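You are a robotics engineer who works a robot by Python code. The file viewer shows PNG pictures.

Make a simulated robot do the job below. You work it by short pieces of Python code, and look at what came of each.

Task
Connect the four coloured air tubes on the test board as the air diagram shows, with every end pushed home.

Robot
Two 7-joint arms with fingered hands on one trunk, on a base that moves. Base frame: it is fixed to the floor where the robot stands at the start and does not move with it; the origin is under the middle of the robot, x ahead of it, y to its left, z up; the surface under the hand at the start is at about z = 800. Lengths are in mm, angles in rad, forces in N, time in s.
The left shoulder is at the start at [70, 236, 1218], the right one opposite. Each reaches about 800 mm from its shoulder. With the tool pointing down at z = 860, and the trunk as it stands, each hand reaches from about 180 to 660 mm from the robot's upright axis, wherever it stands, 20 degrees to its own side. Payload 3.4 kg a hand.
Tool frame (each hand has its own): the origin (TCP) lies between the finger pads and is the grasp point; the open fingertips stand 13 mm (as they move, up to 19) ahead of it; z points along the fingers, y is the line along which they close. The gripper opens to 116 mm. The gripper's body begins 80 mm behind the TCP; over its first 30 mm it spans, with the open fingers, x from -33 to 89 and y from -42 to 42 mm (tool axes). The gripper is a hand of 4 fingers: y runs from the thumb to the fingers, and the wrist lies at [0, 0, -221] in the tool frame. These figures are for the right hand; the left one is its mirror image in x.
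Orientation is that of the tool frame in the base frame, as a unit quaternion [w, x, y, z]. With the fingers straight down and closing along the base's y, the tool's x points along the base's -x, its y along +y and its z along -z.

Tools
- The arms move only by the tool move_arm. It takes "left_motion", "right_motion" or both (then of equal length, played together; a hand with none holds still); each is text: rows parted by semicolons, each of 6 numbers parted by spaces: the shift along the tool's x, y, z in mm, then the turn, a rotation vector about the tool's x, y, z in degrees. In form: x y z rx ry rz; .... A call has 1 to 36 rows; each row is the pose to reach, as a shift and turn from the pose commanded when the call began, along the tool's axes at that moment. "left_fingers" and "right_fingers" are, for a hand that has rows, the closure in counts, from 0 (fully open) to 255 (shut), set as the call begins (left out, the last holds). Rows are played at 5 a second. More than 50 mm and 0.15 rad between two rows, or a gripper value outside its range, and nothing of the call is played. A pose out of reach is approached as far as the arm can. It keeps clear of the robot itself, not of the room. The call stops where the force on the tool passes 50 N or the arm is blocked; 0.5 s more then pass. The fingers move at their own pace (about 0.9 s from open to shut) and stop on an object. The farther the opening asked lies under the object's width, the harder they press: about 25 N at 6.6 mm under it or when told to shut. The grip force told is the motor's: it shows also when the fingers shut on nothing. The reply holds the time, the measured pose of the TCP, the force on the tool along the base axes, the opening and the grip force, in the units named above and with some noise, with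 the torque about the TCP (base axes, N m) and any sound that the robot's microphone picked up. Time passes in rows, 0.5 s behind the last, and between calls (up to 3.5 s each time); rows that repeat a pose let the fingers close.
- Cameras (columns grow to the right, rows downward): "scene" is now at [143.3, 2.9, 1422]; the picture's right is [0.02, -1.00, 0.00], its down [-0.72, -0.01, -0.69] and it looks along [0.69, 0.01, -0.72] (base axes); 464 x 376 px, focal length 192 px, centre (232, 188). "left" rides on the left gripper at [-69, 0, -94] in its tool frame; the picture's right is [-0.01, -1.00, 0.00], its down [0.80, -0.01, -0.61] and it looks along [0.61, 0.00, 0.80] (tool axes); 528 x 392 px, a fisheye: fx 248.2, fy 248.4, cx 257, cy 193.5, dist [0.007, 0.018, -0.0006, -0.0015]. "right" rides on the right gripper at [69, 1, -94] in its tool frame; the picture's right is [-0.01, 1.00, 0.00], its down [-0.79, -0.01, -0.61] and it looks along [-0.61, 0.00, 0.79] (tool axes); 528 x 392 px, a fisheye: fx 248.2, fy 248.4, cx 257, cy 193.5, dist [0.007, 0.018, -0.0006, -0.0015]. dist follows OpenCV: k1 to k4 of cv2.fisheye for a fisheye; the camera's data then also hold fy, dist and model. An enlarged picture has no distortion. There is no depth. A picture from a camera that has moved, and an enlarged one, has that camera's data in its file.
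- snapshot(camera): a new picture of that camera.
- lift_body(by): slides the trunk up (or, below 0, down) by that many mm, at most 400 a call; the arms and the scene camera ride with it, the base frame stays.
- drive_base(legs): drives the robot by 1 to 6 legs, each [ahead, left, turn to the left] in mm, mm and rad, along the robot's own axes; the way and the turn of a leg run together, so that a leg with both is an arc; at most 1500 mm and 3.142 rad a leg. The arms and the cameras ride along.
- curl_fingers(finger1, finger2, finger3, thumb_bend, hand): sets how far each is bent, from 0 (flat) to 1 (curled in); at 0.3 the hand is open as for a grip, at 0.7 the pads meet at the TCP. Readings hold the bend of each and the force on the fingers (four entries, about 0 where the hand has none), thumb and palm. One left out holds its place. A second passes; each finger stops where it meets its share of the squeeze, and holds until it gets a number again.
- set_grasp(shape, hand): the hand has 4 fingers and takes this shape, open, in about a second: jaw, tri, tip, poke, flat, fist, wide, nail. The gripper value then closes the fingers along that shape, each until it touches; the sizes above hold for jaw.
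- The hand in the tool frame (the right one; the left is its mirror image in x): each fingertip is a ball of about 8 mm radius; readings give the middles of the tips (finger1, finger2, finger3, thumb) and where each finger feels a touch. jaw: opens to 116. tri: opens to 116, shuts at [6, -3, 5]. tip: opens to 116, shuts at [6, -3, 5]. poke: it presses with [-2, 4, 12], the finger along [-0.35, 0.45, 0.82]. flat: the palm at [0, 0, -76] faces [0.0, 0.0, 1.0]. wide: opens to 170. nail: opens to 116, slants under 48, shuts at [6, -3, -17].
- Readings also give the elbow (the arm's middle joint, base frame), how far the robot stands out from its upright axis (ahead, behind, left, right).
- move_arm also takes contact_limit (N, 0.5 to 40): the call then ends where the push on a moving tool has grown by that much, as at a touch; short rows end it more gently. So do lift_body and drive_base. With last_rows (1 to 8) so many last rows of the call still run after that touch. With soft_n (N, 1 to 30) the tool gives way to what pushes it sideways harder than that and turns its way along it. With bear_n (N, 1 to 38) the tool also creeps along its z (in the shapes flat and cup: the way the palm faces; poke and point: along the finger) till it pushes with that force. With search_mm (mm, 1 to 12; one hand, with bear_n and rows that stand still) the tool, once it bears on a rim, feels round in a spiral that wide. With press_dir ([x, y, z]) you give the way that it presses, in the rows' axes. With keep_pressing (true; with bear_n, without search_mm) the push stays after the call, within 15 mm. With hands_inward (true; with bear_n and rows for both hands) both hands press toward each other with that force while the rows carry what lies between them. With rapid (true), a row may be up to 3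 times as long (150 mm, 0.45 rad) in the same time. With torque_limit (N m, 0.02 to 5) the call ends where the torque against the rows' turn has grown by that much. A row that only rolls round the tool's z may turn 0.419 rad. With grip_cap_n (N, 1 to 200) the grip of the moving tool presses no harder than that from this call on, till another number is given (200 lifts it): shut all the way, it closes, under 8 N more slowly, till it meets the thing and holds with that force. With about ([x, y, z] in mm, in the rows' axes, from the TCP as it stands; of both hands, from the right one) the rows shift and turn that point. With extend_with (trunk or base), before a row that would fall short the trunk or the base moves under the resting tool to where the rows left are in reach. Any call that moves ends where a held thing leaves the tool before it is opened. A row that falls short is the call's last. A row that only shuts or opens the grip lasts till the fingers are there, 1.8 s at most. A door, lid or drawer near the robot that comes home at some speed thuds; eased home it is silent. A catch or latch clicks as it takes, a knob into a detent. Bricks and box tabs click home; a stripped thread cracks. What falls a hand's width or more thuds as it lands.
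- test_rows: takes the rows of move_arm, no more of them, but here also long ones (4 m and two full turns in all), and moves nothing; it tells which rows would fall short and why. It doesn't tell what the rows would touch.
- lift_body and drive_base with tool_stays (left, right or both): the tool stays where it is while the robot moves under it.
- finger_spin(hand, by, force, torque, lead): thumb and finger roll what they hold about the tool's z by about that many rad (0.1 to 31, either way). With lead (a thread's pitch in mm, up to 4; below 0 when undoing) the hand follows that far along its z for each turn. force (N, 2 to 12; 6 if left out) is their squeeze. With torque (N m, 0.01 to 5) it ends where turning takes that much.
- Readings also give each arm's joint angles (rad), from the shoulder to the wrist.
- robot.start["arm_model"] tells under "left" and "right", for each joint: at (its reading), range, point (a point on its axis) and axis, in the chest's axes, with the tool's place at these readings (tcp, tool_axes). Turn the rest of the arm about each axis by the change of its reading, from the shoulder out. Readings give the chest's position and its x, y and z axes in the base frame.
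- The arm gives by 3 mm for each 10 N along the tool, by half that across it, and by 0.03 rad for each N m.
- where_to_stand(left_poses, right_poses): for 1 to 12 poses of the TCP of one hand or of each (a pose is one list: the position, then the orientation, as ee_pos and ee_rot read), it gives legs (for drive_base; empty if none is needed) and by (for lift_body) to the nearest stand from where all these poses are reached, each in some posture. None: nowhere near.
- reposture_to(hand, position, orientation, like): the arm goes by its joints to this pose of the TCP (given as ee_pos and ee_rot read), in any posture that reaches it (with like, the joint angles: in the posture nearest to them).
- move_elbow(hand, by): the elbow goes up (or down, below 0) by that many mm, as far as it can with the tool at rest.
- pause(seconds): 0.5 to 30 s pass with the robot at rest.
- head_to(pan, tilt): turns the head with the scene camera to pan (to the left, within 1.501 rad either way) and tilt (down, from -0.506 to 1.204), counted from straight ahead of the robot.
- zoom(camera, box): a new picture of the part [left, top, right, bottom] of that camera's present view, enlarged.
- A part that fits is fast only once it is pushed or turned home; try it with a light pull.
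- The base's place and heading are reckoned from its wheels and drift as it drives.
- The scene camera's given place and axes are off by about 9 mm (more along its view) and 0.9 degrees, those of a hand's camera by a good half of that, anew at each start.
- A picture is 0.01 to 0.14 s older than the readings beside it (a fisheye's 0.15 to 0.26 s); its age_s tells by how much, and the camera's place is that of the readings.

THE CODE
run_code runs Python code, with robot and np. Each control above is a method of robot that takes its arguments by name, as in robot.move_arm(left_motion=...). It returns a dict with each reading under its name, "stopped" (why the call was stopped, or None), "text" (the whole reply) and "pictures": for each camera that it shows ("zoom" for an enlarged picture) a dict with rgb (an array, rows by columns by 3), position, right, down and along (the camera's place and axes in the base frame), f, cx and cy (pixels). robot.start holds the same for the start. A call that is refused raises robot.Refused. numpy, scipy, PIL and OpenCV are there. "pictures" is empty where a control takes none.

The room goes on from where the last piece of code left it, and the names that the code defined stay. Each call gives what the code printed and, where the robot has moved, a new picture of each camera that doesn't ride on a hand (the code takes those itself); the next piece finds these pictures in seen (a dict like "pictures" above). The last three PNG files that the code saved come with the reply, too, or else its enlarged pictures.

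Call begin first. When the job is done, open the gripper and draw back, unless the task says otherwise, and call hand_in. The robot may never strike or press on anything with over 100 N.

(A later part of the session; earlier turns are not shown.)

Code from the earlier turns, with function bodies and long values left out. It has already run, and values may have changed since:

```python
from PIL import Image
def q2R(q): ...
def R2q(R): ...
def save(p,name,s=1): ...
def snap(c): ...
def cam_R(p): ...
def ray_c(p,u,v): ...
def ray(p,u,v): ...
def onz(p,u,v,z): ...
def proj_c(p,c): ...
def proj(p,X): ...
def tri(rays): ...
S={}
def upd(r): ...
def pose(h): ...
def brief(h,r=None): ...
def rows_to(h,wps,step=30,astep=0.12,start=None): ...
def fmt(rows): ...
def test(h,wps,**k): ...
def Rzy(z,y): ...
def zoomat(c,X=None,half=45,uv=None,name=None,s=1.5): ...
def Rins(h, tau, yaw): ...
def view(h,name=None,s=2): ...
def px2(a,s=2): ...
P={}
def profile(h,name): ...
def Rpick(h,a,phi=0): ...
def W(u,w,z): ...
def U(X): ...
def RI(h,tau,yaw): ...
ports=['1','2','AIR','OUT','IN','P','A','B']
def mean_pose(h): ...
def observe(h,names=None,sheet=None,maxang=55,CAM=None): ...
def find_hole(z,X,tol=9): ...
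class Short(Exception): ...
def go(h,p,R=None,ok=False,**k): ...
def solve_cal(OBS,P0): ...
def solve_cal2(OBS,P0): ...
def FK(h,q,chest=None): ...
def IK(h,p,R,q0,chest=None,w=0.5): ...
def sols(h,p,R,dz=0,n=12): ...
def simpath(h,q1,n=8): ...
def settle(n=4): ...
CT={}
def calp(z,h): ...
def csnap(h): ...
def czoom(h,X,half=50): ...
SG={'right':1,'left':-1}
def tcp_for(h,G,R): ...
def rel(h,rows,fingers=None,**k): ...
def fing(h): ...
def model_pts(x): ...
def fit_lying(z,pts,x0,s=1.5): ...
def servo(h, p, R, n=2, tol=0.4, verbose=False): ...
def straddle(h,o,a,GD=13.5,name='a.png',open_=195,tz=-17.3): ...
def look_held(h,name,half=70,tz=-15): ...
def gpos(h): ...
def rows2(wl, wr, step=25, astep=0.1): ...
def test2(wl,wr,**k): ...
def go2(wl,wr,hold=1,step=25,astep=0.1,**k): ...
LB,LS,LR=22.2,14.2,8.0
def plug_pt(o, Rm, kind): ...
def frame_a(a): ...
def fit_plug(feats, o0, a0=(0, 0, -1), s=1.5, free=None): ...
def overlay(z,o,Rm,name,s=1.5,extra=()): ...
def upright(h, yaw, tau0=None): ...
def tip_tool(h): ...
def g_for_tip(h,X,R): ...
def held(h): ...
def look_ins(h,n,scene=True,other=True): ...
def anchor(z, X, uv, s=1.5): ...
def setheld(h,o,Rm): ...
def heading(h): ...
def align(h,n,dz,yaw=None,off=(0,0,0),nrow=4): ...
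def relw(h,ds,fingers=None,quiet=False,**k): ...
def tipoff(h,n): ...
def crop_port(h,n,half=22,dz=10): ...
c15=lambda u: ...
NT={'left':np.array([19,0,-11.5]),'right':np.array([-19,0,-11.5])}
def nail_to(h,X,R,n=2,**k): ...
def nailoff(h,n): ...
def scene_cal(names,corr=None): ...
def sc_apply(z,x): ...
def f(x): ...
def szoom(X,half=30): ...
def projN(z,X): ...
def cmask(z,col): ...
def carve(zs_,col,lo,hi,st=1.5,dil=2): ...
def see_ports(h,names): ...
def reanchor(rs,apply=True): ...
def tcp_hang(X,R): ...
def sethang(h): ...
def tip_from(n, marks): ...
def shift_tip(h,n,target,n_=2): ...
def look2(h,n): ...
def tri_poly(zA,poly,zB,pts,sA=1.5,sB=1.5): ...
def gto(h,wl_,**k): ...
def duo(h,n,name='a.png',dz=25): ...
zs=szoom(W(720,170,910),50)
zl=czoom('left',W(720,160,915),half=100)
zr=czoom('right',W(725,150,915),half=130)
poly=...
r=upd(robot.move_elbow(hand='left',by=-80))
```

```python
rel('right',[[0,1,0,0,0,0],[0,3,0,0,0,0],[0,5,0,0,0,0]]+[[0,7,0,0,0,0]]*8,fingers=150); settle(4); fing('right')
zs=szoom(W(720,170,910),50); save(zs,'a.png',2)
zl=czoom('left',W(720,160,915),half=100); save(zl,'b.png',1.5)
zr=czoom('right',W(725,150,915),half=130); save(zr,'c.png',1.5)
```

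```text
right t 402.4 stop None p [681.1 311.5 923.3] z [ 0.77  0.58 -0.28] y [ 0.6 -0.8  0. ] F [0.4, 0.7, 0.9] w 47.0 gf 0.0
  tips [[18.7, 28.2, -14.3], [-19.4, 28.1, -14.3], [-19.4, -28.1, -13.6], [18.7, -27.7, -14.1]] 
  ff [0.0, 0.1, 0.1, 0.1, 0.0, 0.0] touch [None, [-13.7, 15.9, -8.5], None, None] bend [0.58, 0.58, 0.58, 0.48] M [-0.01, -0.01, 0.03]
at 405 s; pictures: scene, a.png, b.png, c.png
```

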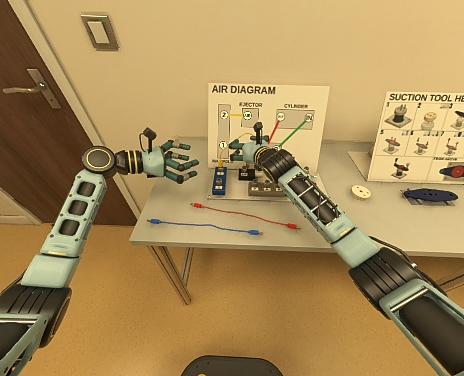

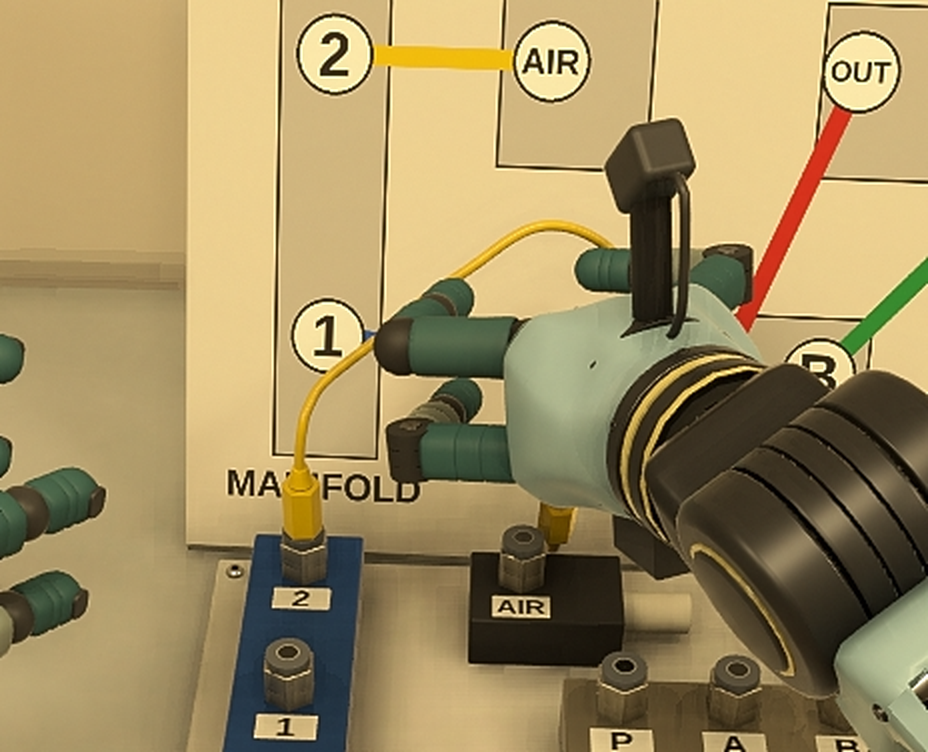

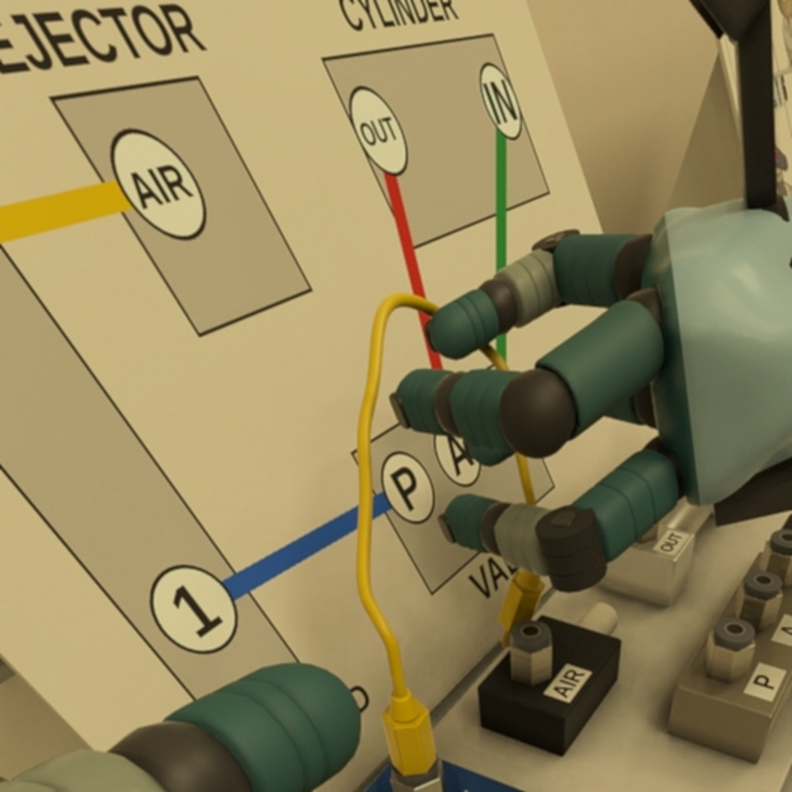

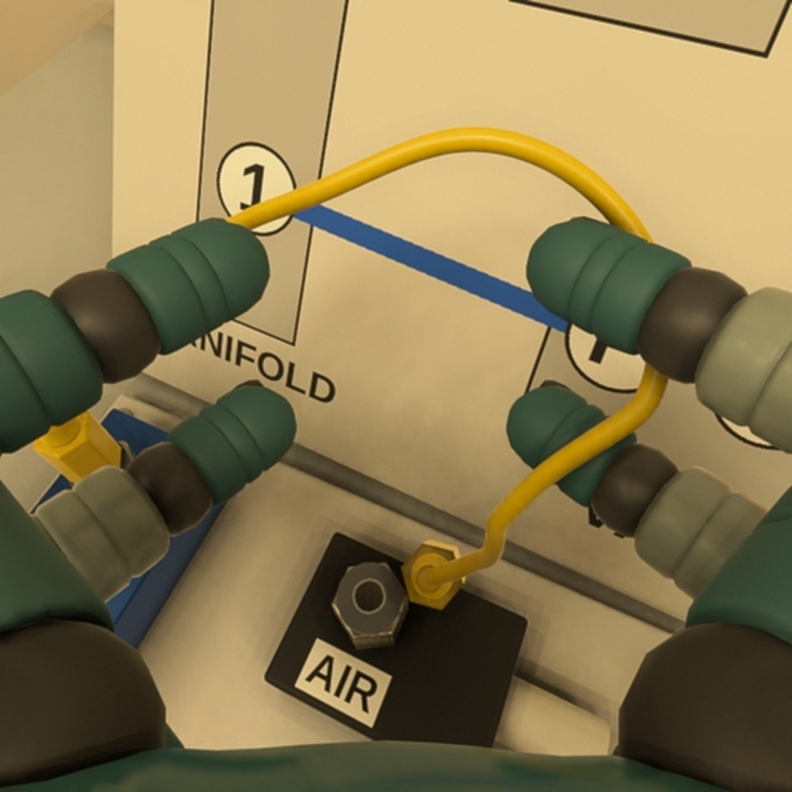

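```python
rel('right',[[0,3,0,0,0,0],[0,6,0,0,0,0],[0,9,0,0,0,0],[0,12,0,0,0,0]]+[[0,15,0,0,0,0]]*4,fingers=255)
g0=gpos('right'); print(U(g0))
gto('right',[(g0+W(2,0,30),pose('right')[1]),(g0+W(0,0,65),RI('right',16,35))],step=6,astep=0.04,hold=2,contact_limit=4)
settle(3)
zs=szoom(W(700,150,930),50); save(zs,'a.png',2)
zl=czoom('left',W(700,140,935),half=100); save(zl,'b.png',1.5)
zr=czoom('right',gpos('right'),half=130); save(zr,'c.png',1.5)
```

```text
right t 406.8 stop None p [688.9 299.4 922.3] z [ 0.77  0.58 -0.28] y [ 0.6 -0.8  0. ] F [-0.1, 0.2, 1.1] w 0.3 gf 8.8
[717.78 131.27 908.93]
right [717.17 128.73 975.98] [1.049, 0.318, -0.841, 1.274, 0.794, -0.583, 1.681] [ 310.55 -147.91  974.3 ] None
at 413 s; pictures: scene, a.png, b.png, c.png
```

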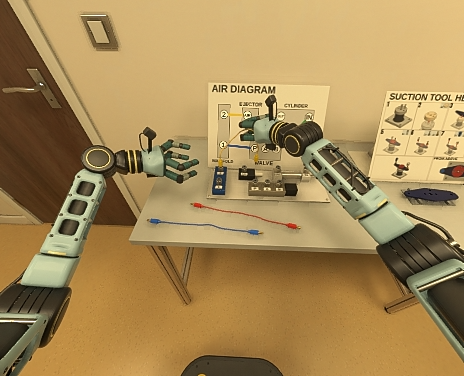

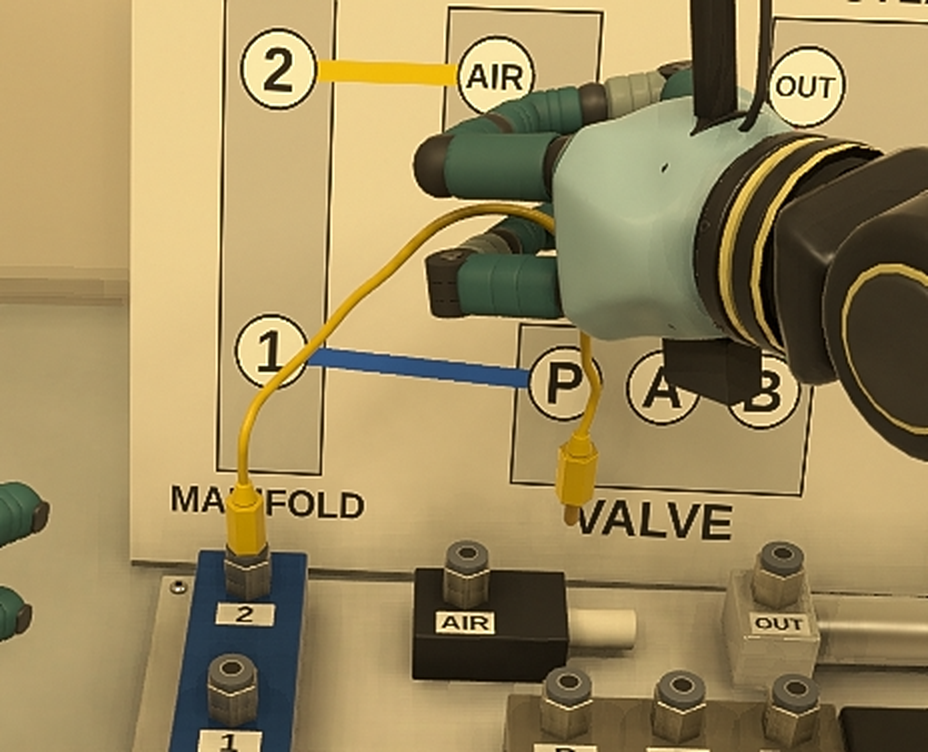

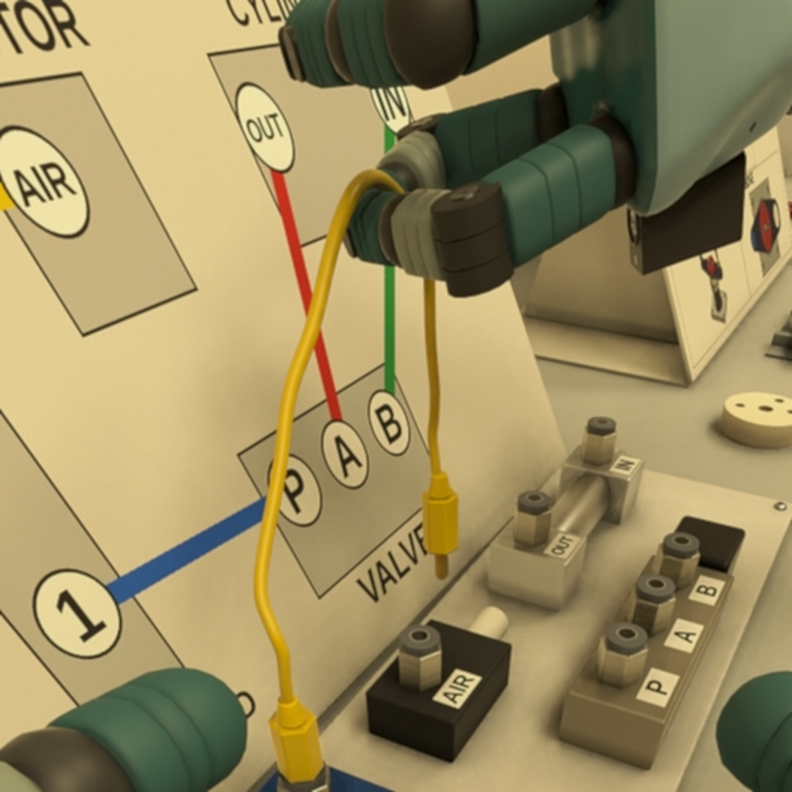

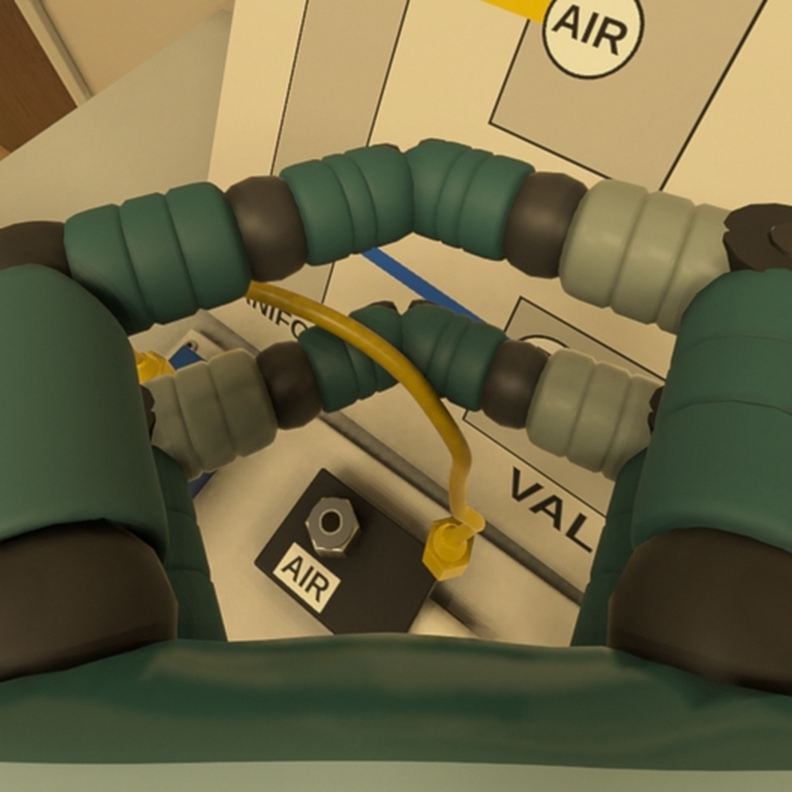

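```python
gto('right',[(W(700,128,995),RI('right',16,45)),(W(668,125,1000),RI('right',18,72))],step=5,astep=0.04,hold=2,contact_limit=4)
settle(4)
zs=szoom(W(660,130,940),50); save(zs,'a.png',2)
zl=czoom('left',W(660,105,925),half=50); save(zl,'b.png',1.5)
zr=czoom('right',W(660,105,925),half=80); save(zr,'c.png',1.5)
```

```text
right [670.02 127.45 999.21] [1.162, 0.29, -0.693, 0.965, 1.787, -1.068, 0.569] [ 329.74 -143.32 1008.9 ] None
at 424 s; pictures: scene, a.png, b.png, c.png
```

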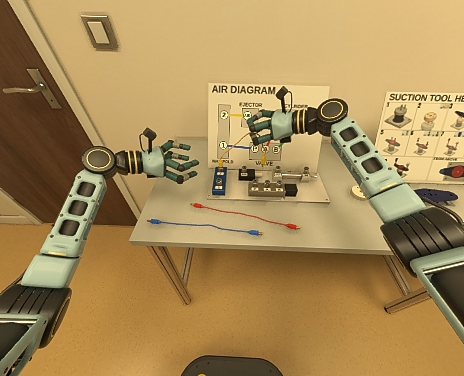

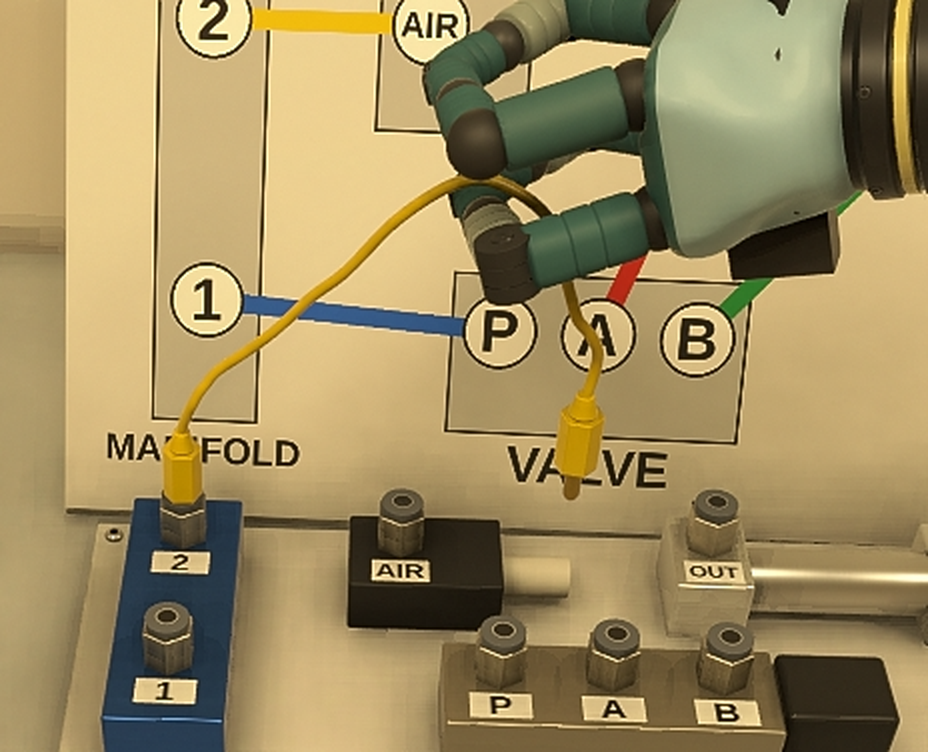

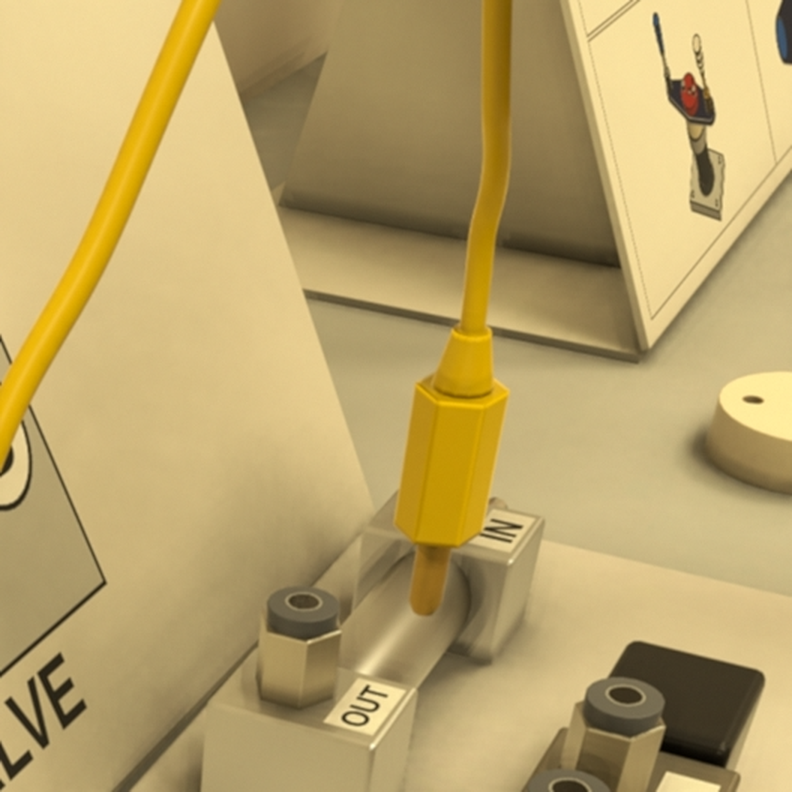

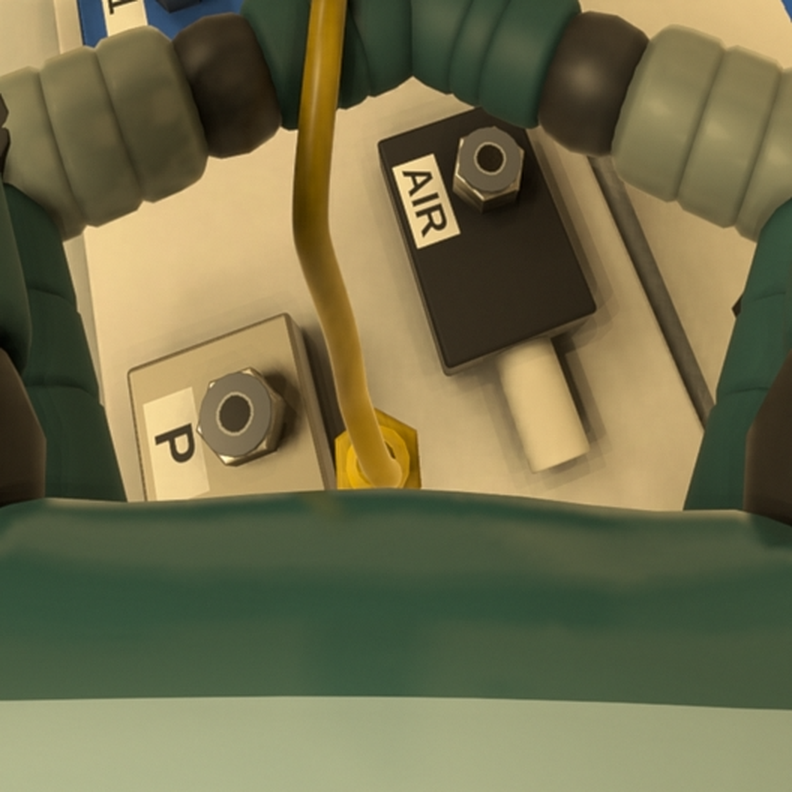

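```python
Xt=tri([ray(zl,*px2((424,606),1.5)),ray(zs,*px2((571,494),2))])[0]
feats=[(zl,'rel',(472,332)),(zl,'tip',(424,606)),(zs,'rel',(585*.75,397*.75)),(zs,'tip',(571*.75,494*.75))]+[(zl,'r',u) for u in[(416,386),(437,407),(484,408),(508,389)]]+[(zl,'f',u) for u in[(394,524),(416,545),(459,547),(483,528)]]+[(zr,'r',u) for u in[(376,409),(417,430),(335,438)]]
o,Rm=fit_plug(feats,Xt+[0,0,14]); cone=o-Rm[:,2]*(LB+5.5); print(U(cone))
Rc=RI('left',18,-35)
pc=cone+Rc[:,2]*2-Rc@NT['left']
wps=[(pc-Rc[:,2]*80+W(-20,20,5),Rc),(pc-Rc[:,2]*30,Rc),(pc,Rc)]
print(test('left',wps,step=20,astep=0.1))
```

```text
fit res [2.5 1.  0.5 3.5 2.4 1.9 1.2 0.5 0.4 1.4 0.7 0.8 7.1 6.4 5.6] view off [0. 0. 0.] tip [650.8   86.15 893.72] axis [ 0.   -0.07 -1.  ] tilt 4.2
[650.67  89.2  935.51]
every row is in reach
left fingertips at the last pose, as now bent (base frame): [[652.0, 257.0, 969.0], [641.0, 262.0, 933.0], [612.0, 191.0, 933.0], [623.0, 186.0, 969.0]]
at 426 s; pictures: scene
```

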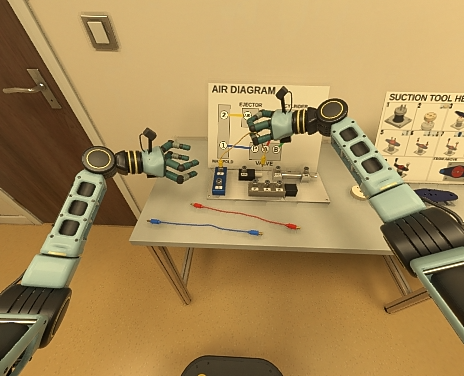

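```python
pl_=csnap('left'); p,R=pose('left')
for nm,uv in dict(kL=(112,312),kR=(690,315),bL=(200,520),bR=(630,510)).items():
    d=CT['left'][1]@ray_c(pl_,*px2(uv,1.5)); o_=CT['left'][0]; print(nm,o_+d*(-19-o_[0])/d[0])
Xc=W(675,165,965)
Z3=[szoom(Xc,45),czoom('left',Xc,half=100),czoom('right',W(680,180,950),half=120)]
Image.fromarray(np.hstack([z['rgb'] for z in Z3[1:]]).astype(np.uint8)).save('a.png')
g=carve(Z3[:2],'yellow',(650,125,890),(720,240,1030),dil=1)
for w in range(125,240,8):
    s_=g[(g[:,1]>=w)&(g[:,1]<w+8)]
    if len(s_): print(s_.mean(0),s_.std(0),len(s_))
```

```text
kL [-19.    67.44 -36.73]
kR [-19.   -66.72 -37.5 ]
bL [-19.    29.56 -76.51]
bR [-19.   -26.87 -77.08]
[ 662.48  128.78 1009.52] [3.52 3.6  2.15] 25
[ 660.21  137.53 1008.92] [4.45 2.05 3.32] 125
[ 661.67  144.5  1004.51] [4.71 2.1  4.86] 173
[664.87 152.61 995.59] [3.28 2.57 4.99] 172
[667.91 160.91 984.53] [3.02 2.12 5.21] 138
[671.52 168.56 972.41] [2.9  2.13 4.88] 129
[675.01 176.77 961.99] [3.53 2.57 4.67] 170
[678.43 185.02 951.79] [3.08 2.12 4.84] 134
[681.56 192.66 940.81] [2.92 2.1  4.4 ] 134
[683.88 200.73 931.98] [3.42 2.54 4.81] 172
[686.84 209.03 922.99] [3.21 2.14 4.22] 136
[688.56 216.48 915.12] [2.6  2.11 4.55] 133
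[689.28 224.74 901.07] [2.24 2.44 6.21] 170
[690.1 230.1 892.2] [1.69 0.37 1.96] 15
at 428 s; pictures: a.png
```

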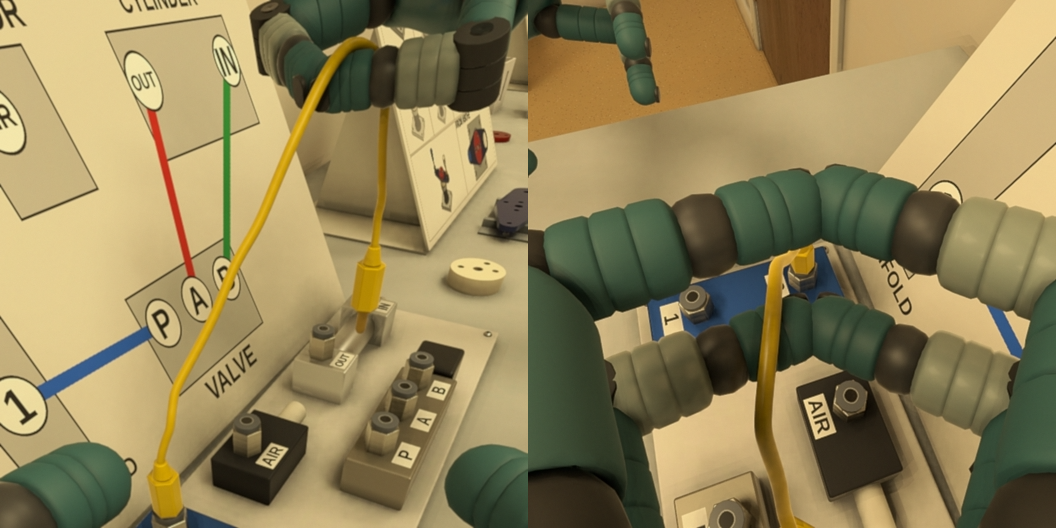

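```python
def hand_spheres(h,p,R,t=6):
    s=SG[h]; out=[]
    def seg(a,b,r,nm):
        a=np.array(a,float);b=np.array(b,float); n=int(np.ceil(np.linalg.norm(b-a)/5))+1
        for q in np.linspace(a,b,n): out.append((p+R@(q*[s,1,1]),r,nm))
    for c in(-19,19):
        for y in(-1,1):
            nm=('lo' if c<0 else 'up')+('+' if y>0 else '-')
            k=min(t+53,72)
            seg((c,y*t,-17),(c,y*k,-37),9,nm); seg((c,y*k,-37),(c,y*28,-77),11,nm+'k'); seg((c-3,y*(t-1),-10),(c+3,y*(t-1),-10),2.5,nm+'n')
    for c in(-15,15): seg((c,-25,-94),(c,25,-94),18,'palm')
    seg((78,0,-103),(78,0,-104),20,'cam'); seg((30,0,-115),(70,0,-105),7,'brk'); seg((-33,0,-92),(-33,0,-112),15,'box'); seg((0,0,-125),(0,0,-221),38,'wrist')
    return out
def clear(A,B):
    a=np.array([x[0] for x in A]);b=np.array([x[0] for x in B]); d=np.linalg.norm(a[:,None]-b[None],axis=2)-np.array([x[1] for x in A])[:,None]-np.array([x[1] for x in B])[None]
    i,j=np.unravel_index(d.argmin(),d.shape); return round(float(d[i,j]),1),A[i][2],B[j][2]
done={'2'}
def board_spheres(skip=()):
    out=[]
    for n in ports:
        if n in skip: continue
        for dz in(-18,-13,-8): out.append((P[n]+[0,0,dz],9.5,n))
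        if n in done:
            for dz in(4,10,16): out.append((P[n]+[0,0,dz],7.5,n+'plug'))
            out.append((P[n]+[0,0,26],4.5,n+'cone'))
    o=U(P['A'])
    for (u0,u1,w0,w1,zt,nm) in[(-25,16,-92,60,836,'valve'),(-25,88,140,182,834,'manif'),(48,88,45,96,834,'eject'),(48,88,-165,-28,837,'cyl')]:
        for u in np.linspace(u0+5,u1-5,5):
            for w in np.arange(w0+5,w1-4,6): out.append((W(o[0]+u,o[1]+w,zt-5),5,nm))
    for zz in range(830,1080,10):
        for w in range(-130,290,10): out.append((W(o[0]+119+(zz-810)*0.47+4,w,zz),4,'card'))
    return out
cdir=W(-0.23,-0.6,0.76); cdir/=np.linalg.norm(cdir); zd=W(0.42,-0.77,-0.48); zd-=cdir*(zd@cdir); zd/=np.linalg.norm(zd)
RLp=np.array([-cdir,np.cross(zd,-cdir),zd]).T
Xp=W(668.3,161.5,983.5); pLp=Xp-RLp@np.array([-19,0,-17.5])
HR=hand_spheres('right',*pose('right'))
print(clear(hand_spheres('left',pLp,RLp,22),HR),clear(hand_spheres('left',pLp,RLp,22),board_spheres()))
wps=[(pLp-zd*70,RLp),(pLp-zd*25,RLp),(pLp,RLp)]
print(test('left',wps,step=20,astep=0.1)); print(U(wps[0][0]),U(pose('left')[0]))
```

```text
(20.1, 'up-', 'lo-') (75.2, 'lo+k', 'card')
every row is in reach
left fingertips at the last pose, as now bent (base frame): [[658.0, 310.0, 995.0], [663.0, 335.0, 966.0], [600.0, 305.0, 933.0], [597.0, 280.0, 962.0]]
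[650.63 213.37 994.22] [598.36 300.12 948.2 ]
at 430 s; pictures: scene
```

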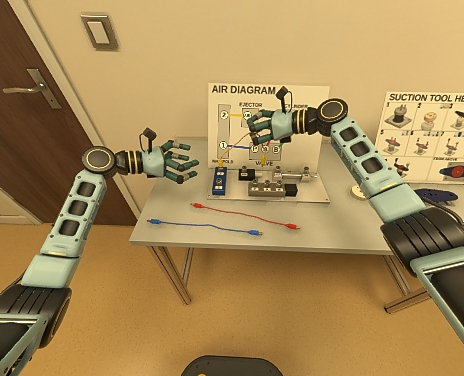

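```python
go('left',None,wps=[(W(615,280,1005),RLp),wps[0]],step=12,astep=0.06,fingers=190)
go('left',*wps[1],step=8,contact_limit=4); servo('left',*wps[1],n=1)
Xq=Xp-cdir*38
zl=czoom('left',(Xp+Xq)/2,half=90); overlay(zl,None,None,'a.png',extra=[(Xp,2),(Xq,2)])
zs=szoom(Xp,40); overlay(zs,None,None,'b.png',s=2,extra=[(Xp,2),(Xq,2)]);
```

```text
left t 436.0 stop None p [591.8 346.8 992.9] z [ 0.58 -0.66 -0.48] y [0.81 0.4  0.44] F [0.4, -1.5, -0.4] w 29.0 gf 0.1
left t 438.1 stop None p [613.3 324.3 972.9] z [ 0.58 -0.66 -0.48] y [0.81 0.4  0.43] F [0.2, 0.2, -0.2] w 29.0 gf 0.1
at 443 s; pictures: scene, a.png, b.png
```

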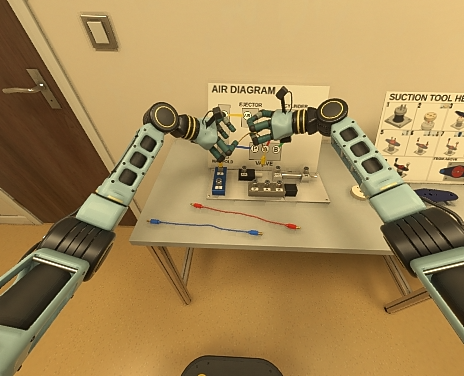

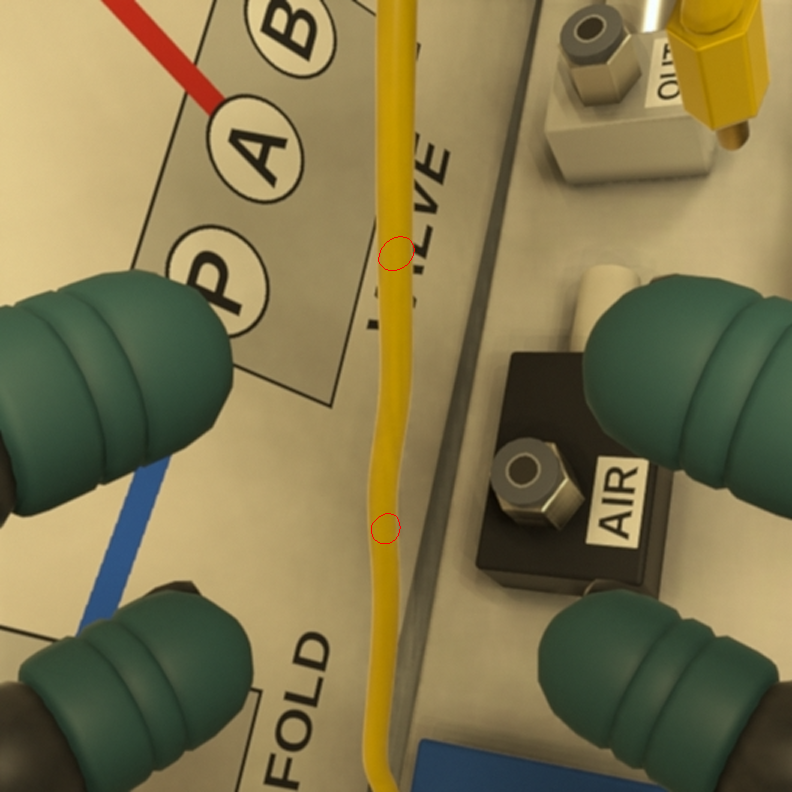

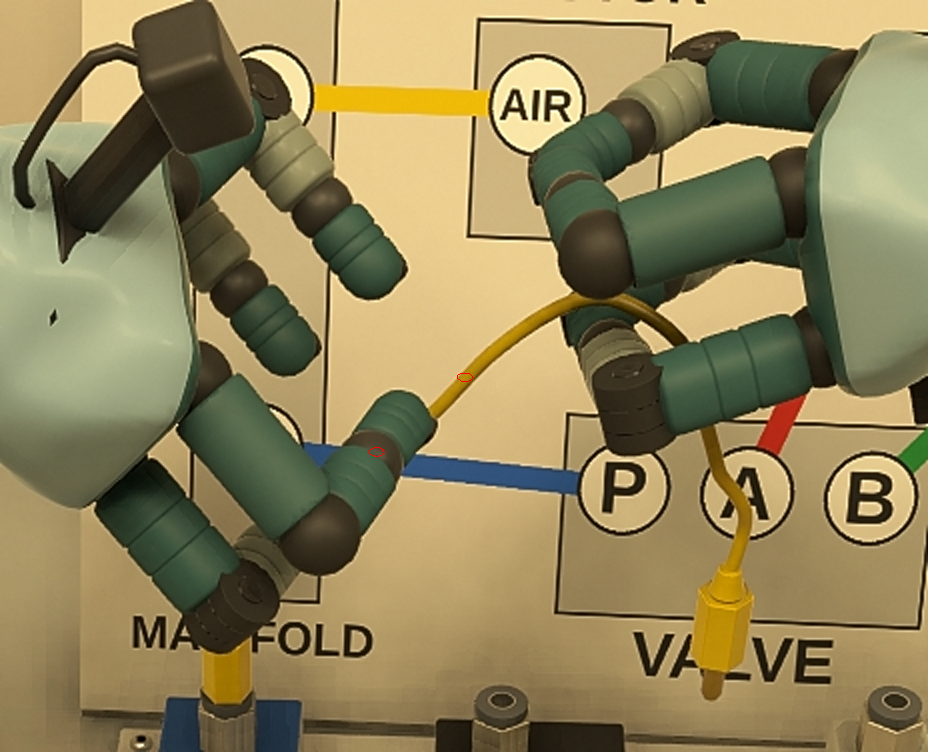

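```python
go('left',pLp+zd*0.5,RLp,step=4,contact_limit=4); servo('left',pLp+zd*0.5,RLp,n=1)
rel('left',[[0]*6]*7,fingers=255,grip_cap_n=200); fing('left')
zl=czoom('left',(Xp+Xq)/2,half=90); save(zl,'a.png',1.2)
zr=czoom('right',Xp,half=70); save(zr,'c.png',1.2)
zs=szoom(Xp,40); save(zs,'b.png',1.5)
```

```text
left t 447.2 stop None p [632.  305.8 961.2] z [ 0.58 -0.66 -0.48] y [0.81 0.4  0.43] F [0.3, -0.4, -0.1] w 29.0 gf 0.0
left t 454.0 stop None p [627.2 305.  960.1] z [ 0.58 -0.66 -0.47] y [0.81 0.4  0.43] F [0.3, -0.4, 0.2] w 0.2 gf 24.5
  tips [[-19.2, 6.4, -16.7], [18.6, 5.1, -17.0], [18.9, -4.4, -17.2], [-19.4, -3.9, -17.3]] 
  ff [0.1, 0.0, 0.0, 0.0, 0.1, 0.0] touch [None, [22.4, 3.2, -9.3], [23.1, -4.5, -10.3], None] bend [0.76, 0.76, 0.76, 0.57] M [-0.03, 0.04, 0.04]
at 455 s; pictures: scene, a.png, c.png, b.png
```

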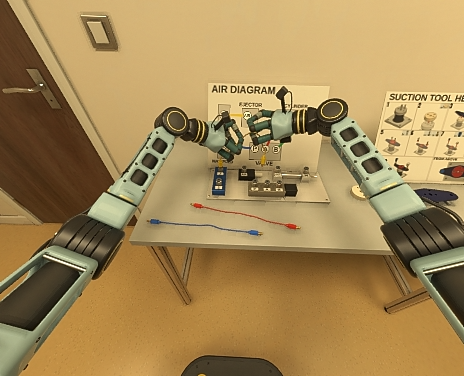

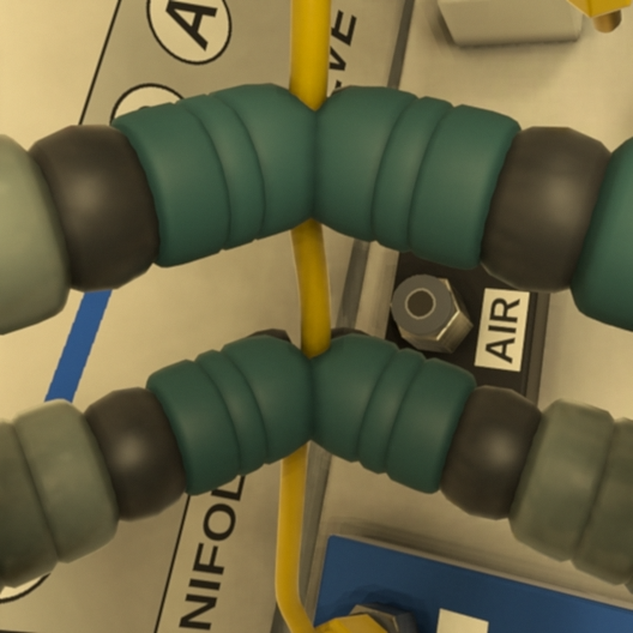

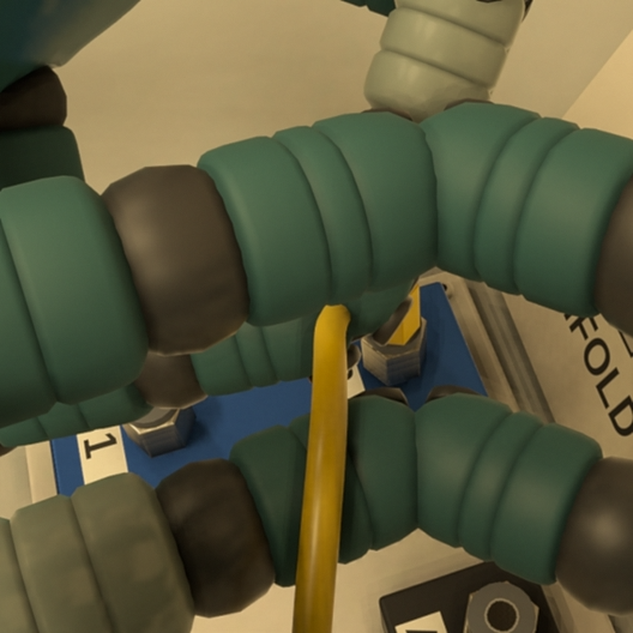

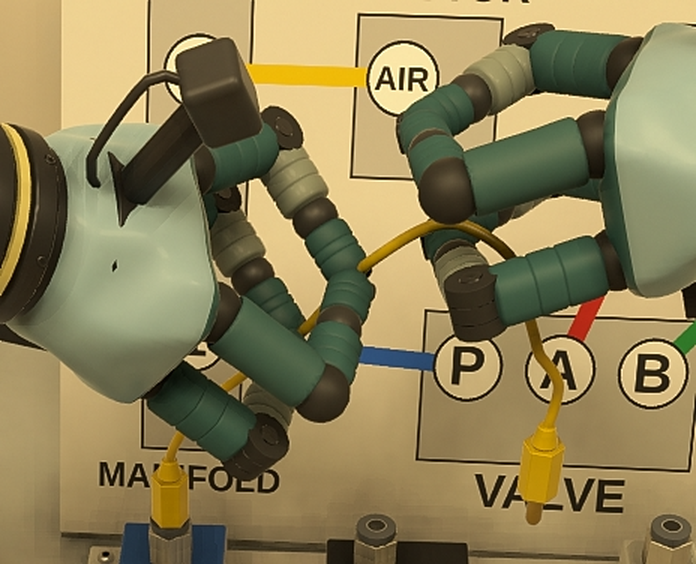

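```python
rel('right',[[-3,-2,0,0,0,0],[-6,-5,0,0,0,0],[-9,-8,0,0,0,0],[-9,-10,0,0,0,0],[-9,-10,0,0,0,0]],fingers=130)
zs=szoom(Xp+W(0,-40,-30),45); save(zs,'a.png',1.5)
rel('right',[[-9*i/8,0,-10*i,0,0,0] for i in range(1,9)]+[[-9,0,-80,0,0,0]],contact_limit=4)
settle(4)
zs=szoom(Xp+W(0,-50,-50),45); save(zs,'b.png',2)
zr=czoom('right',W(650,100,920),half=60); save(zr,'c.png',1.5)
```

```text
right t 458.7 stop None p [ 618.6  290.  1003.1] z [ 0.08  0.95 -0.31] y [ 1.   -0.09 -0.01] F [0.3, 0.2, -0.7] w 56.7 gf 0.2
right t 463.5 stop None p [ 610.3  213.4 1018.6] z [ 0.08  0.95 -0.31] y [ 1.   -0.09 -0.01] F [-0.1, 0.4, 0.5] w 56.7 gf 0.0
at 466 s; pictures: scene, a.png, b.png, c.png
```

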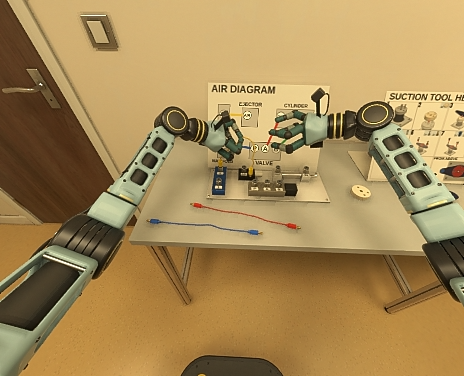

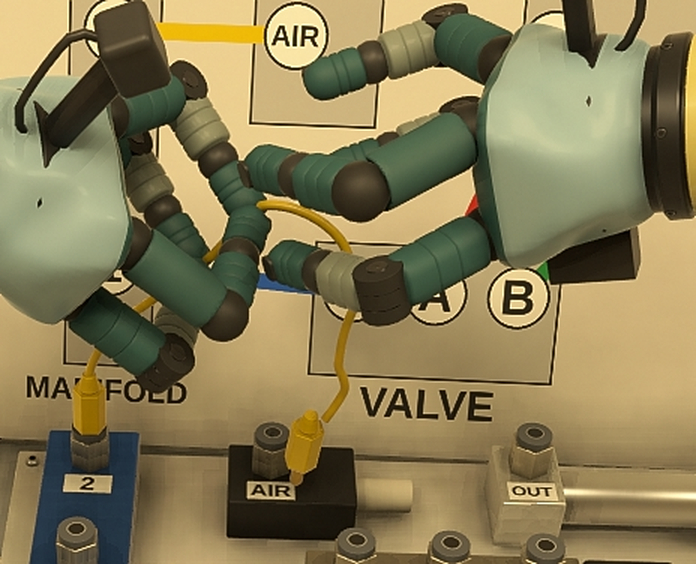

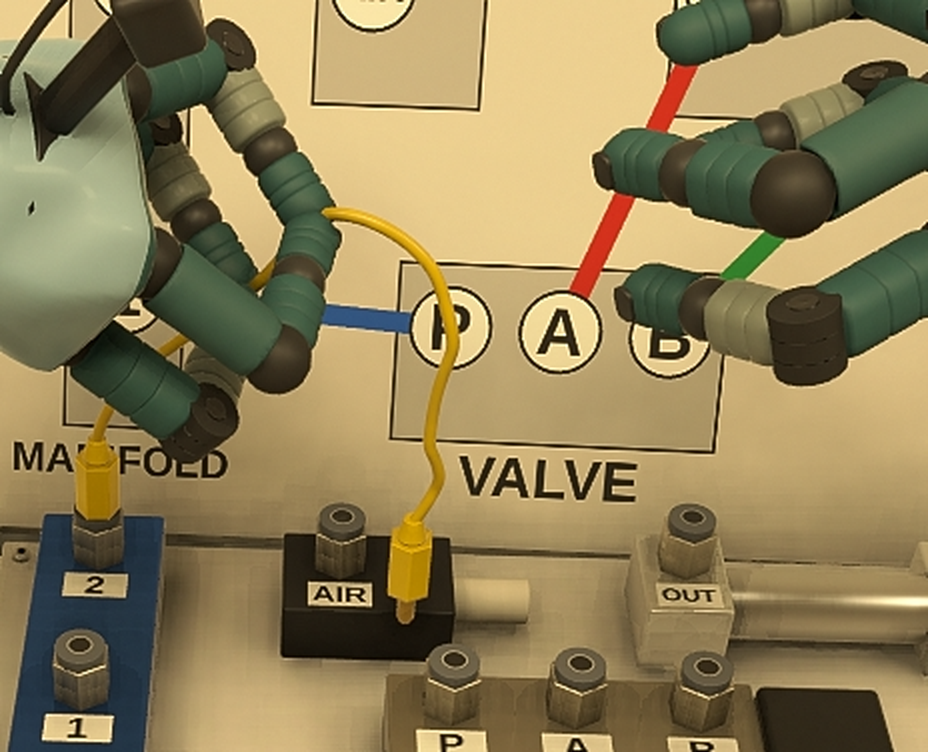

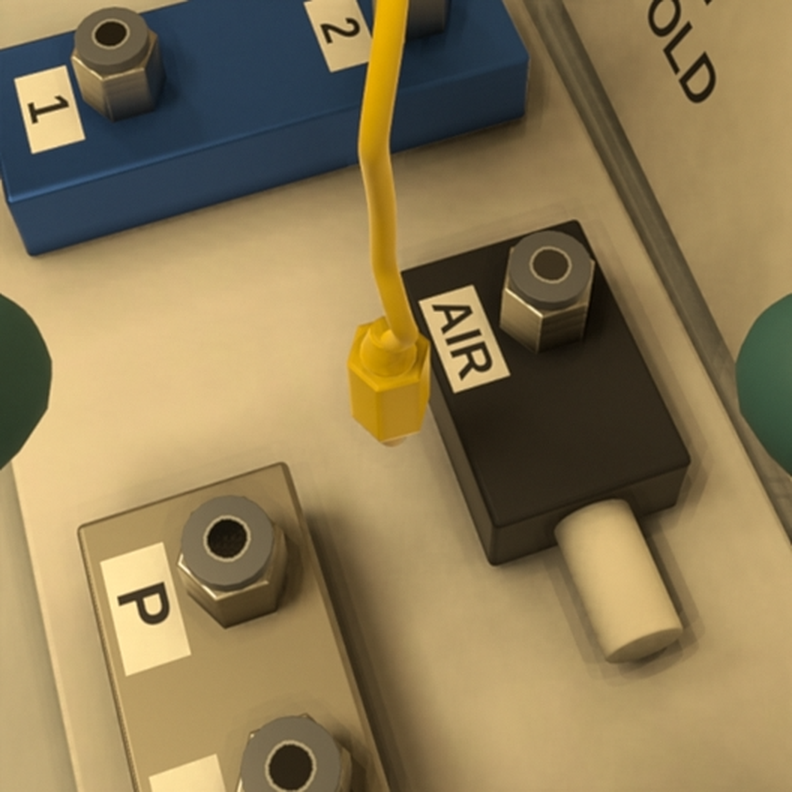

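```python
Xt=tri([ray(zr,*px2((394,437),1.5)),ray(zs,*px2((405,616),2))]); print(Xt); Xt=Xt[0]
feats=[(zr,'rel',(389,338)),(zs,'rel',(413*.75,522*.75)),(zs,'tip',(405*.75,616*.75))]+[(zr,'r',u) for u in[(349,365),(380,394),(421,380),(431,340),(358,327)]]+[(zr,'f',u) for u in[(352,415),(382,442),(420,431)]]
o,Rm=fit_plug(feats,Xt+[0,0,14]); cone=o-Rm[:,2]*(LB+5.5); print(U(cone))
HL=hand_spheres('left',*pose('left')); BS=board_spheres()
for yaw in(45,55,65,75):
    Rc=RI('right',16,yaw); pc=cone+Rc[:,2]*2-Rc@NT['right']
    H=hand_spheres('right',pc,Rc,20); print(yaw,clear(H,HL),clear(H,BS))
```

```text
(array([612.32, 265.36, 844.85]), [0.20005706536575496, 0.20005706536577725])
fit res [2.8 2.1 2.1 0.7 0.6 0.7 1.3 0.1 0.5 0.  0.8] view off [0. 0. 0.] tip [655.74 125.39 842.99] axis [ 0.    0.03 -1.  ] tilt 2.0
[655.62 123.95 884.87]
45 (8.0, 'up-k', 'lo-k') (23.3, 'box', 'A')
55 (18.7, 'up-', 'lo-k') (20.7, 'box', 'A')
65 (26.4, 'up-', 'up-k') (21.5, 'box', 'A')
75 (31.5, 'up-', 'up-k') (20.7, 'lo-', 'P')
at 466 s; pictures: none, as the robot has not moved
```

```python
Rc=RI('right',16,62); pc=cone+Rc[:,2]*2-Rc@NT['right']
wps=[(pc-Rc[:,2]*75+[0,0,60],Rc),(pc-Rc[:,2]*45,Rc),(pc-Rc[:,2]*18,Rc)]
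for p_,R_ in wps: print(clear(hand_spheres('right',p_,R_,22),HL+BS))
print(test('right',wps+[(pc,Rc)],step=20,astep=0.1))
go('right',None,wps=wps,step=10,astep=0.06,fingers=195,contact_limit=4); servo('right',*wps[-1],n=1)
zr=czoom('right',cone,half=60); overlay(zr,o,Rm,'a.png')
zl=czoom('left',cone-[0,0,10],half=40); overlay(zl,o,Rm,'b.png')
zs=szoom(cone,25); overlay(zs,o,Rm,'c.png');
```

```text
(74.2, 'up-', 'up-k')
(32.2, 'lo-', 'P')
(22.3, 'lo-', 'P')
every row is in reach
right fingertips at the last pose, as now bent (base frame): [[651.0, 269.0, 920.0], [649.0, 259.0, 883.0], [579.0, 278.0, 883.0], [582.0, 288.0, 919.0]]
right t 472.1 stop None p [613.1 265.3 905.4] z [ 0.26  0.93 -0.28] y [ 0.96 -0.27  0.  ] F [-0.5, -0.5, 0.1] w 27.3 gf 0.1
at 476 s; pictures: scene, a.png, b.png, c.png
```

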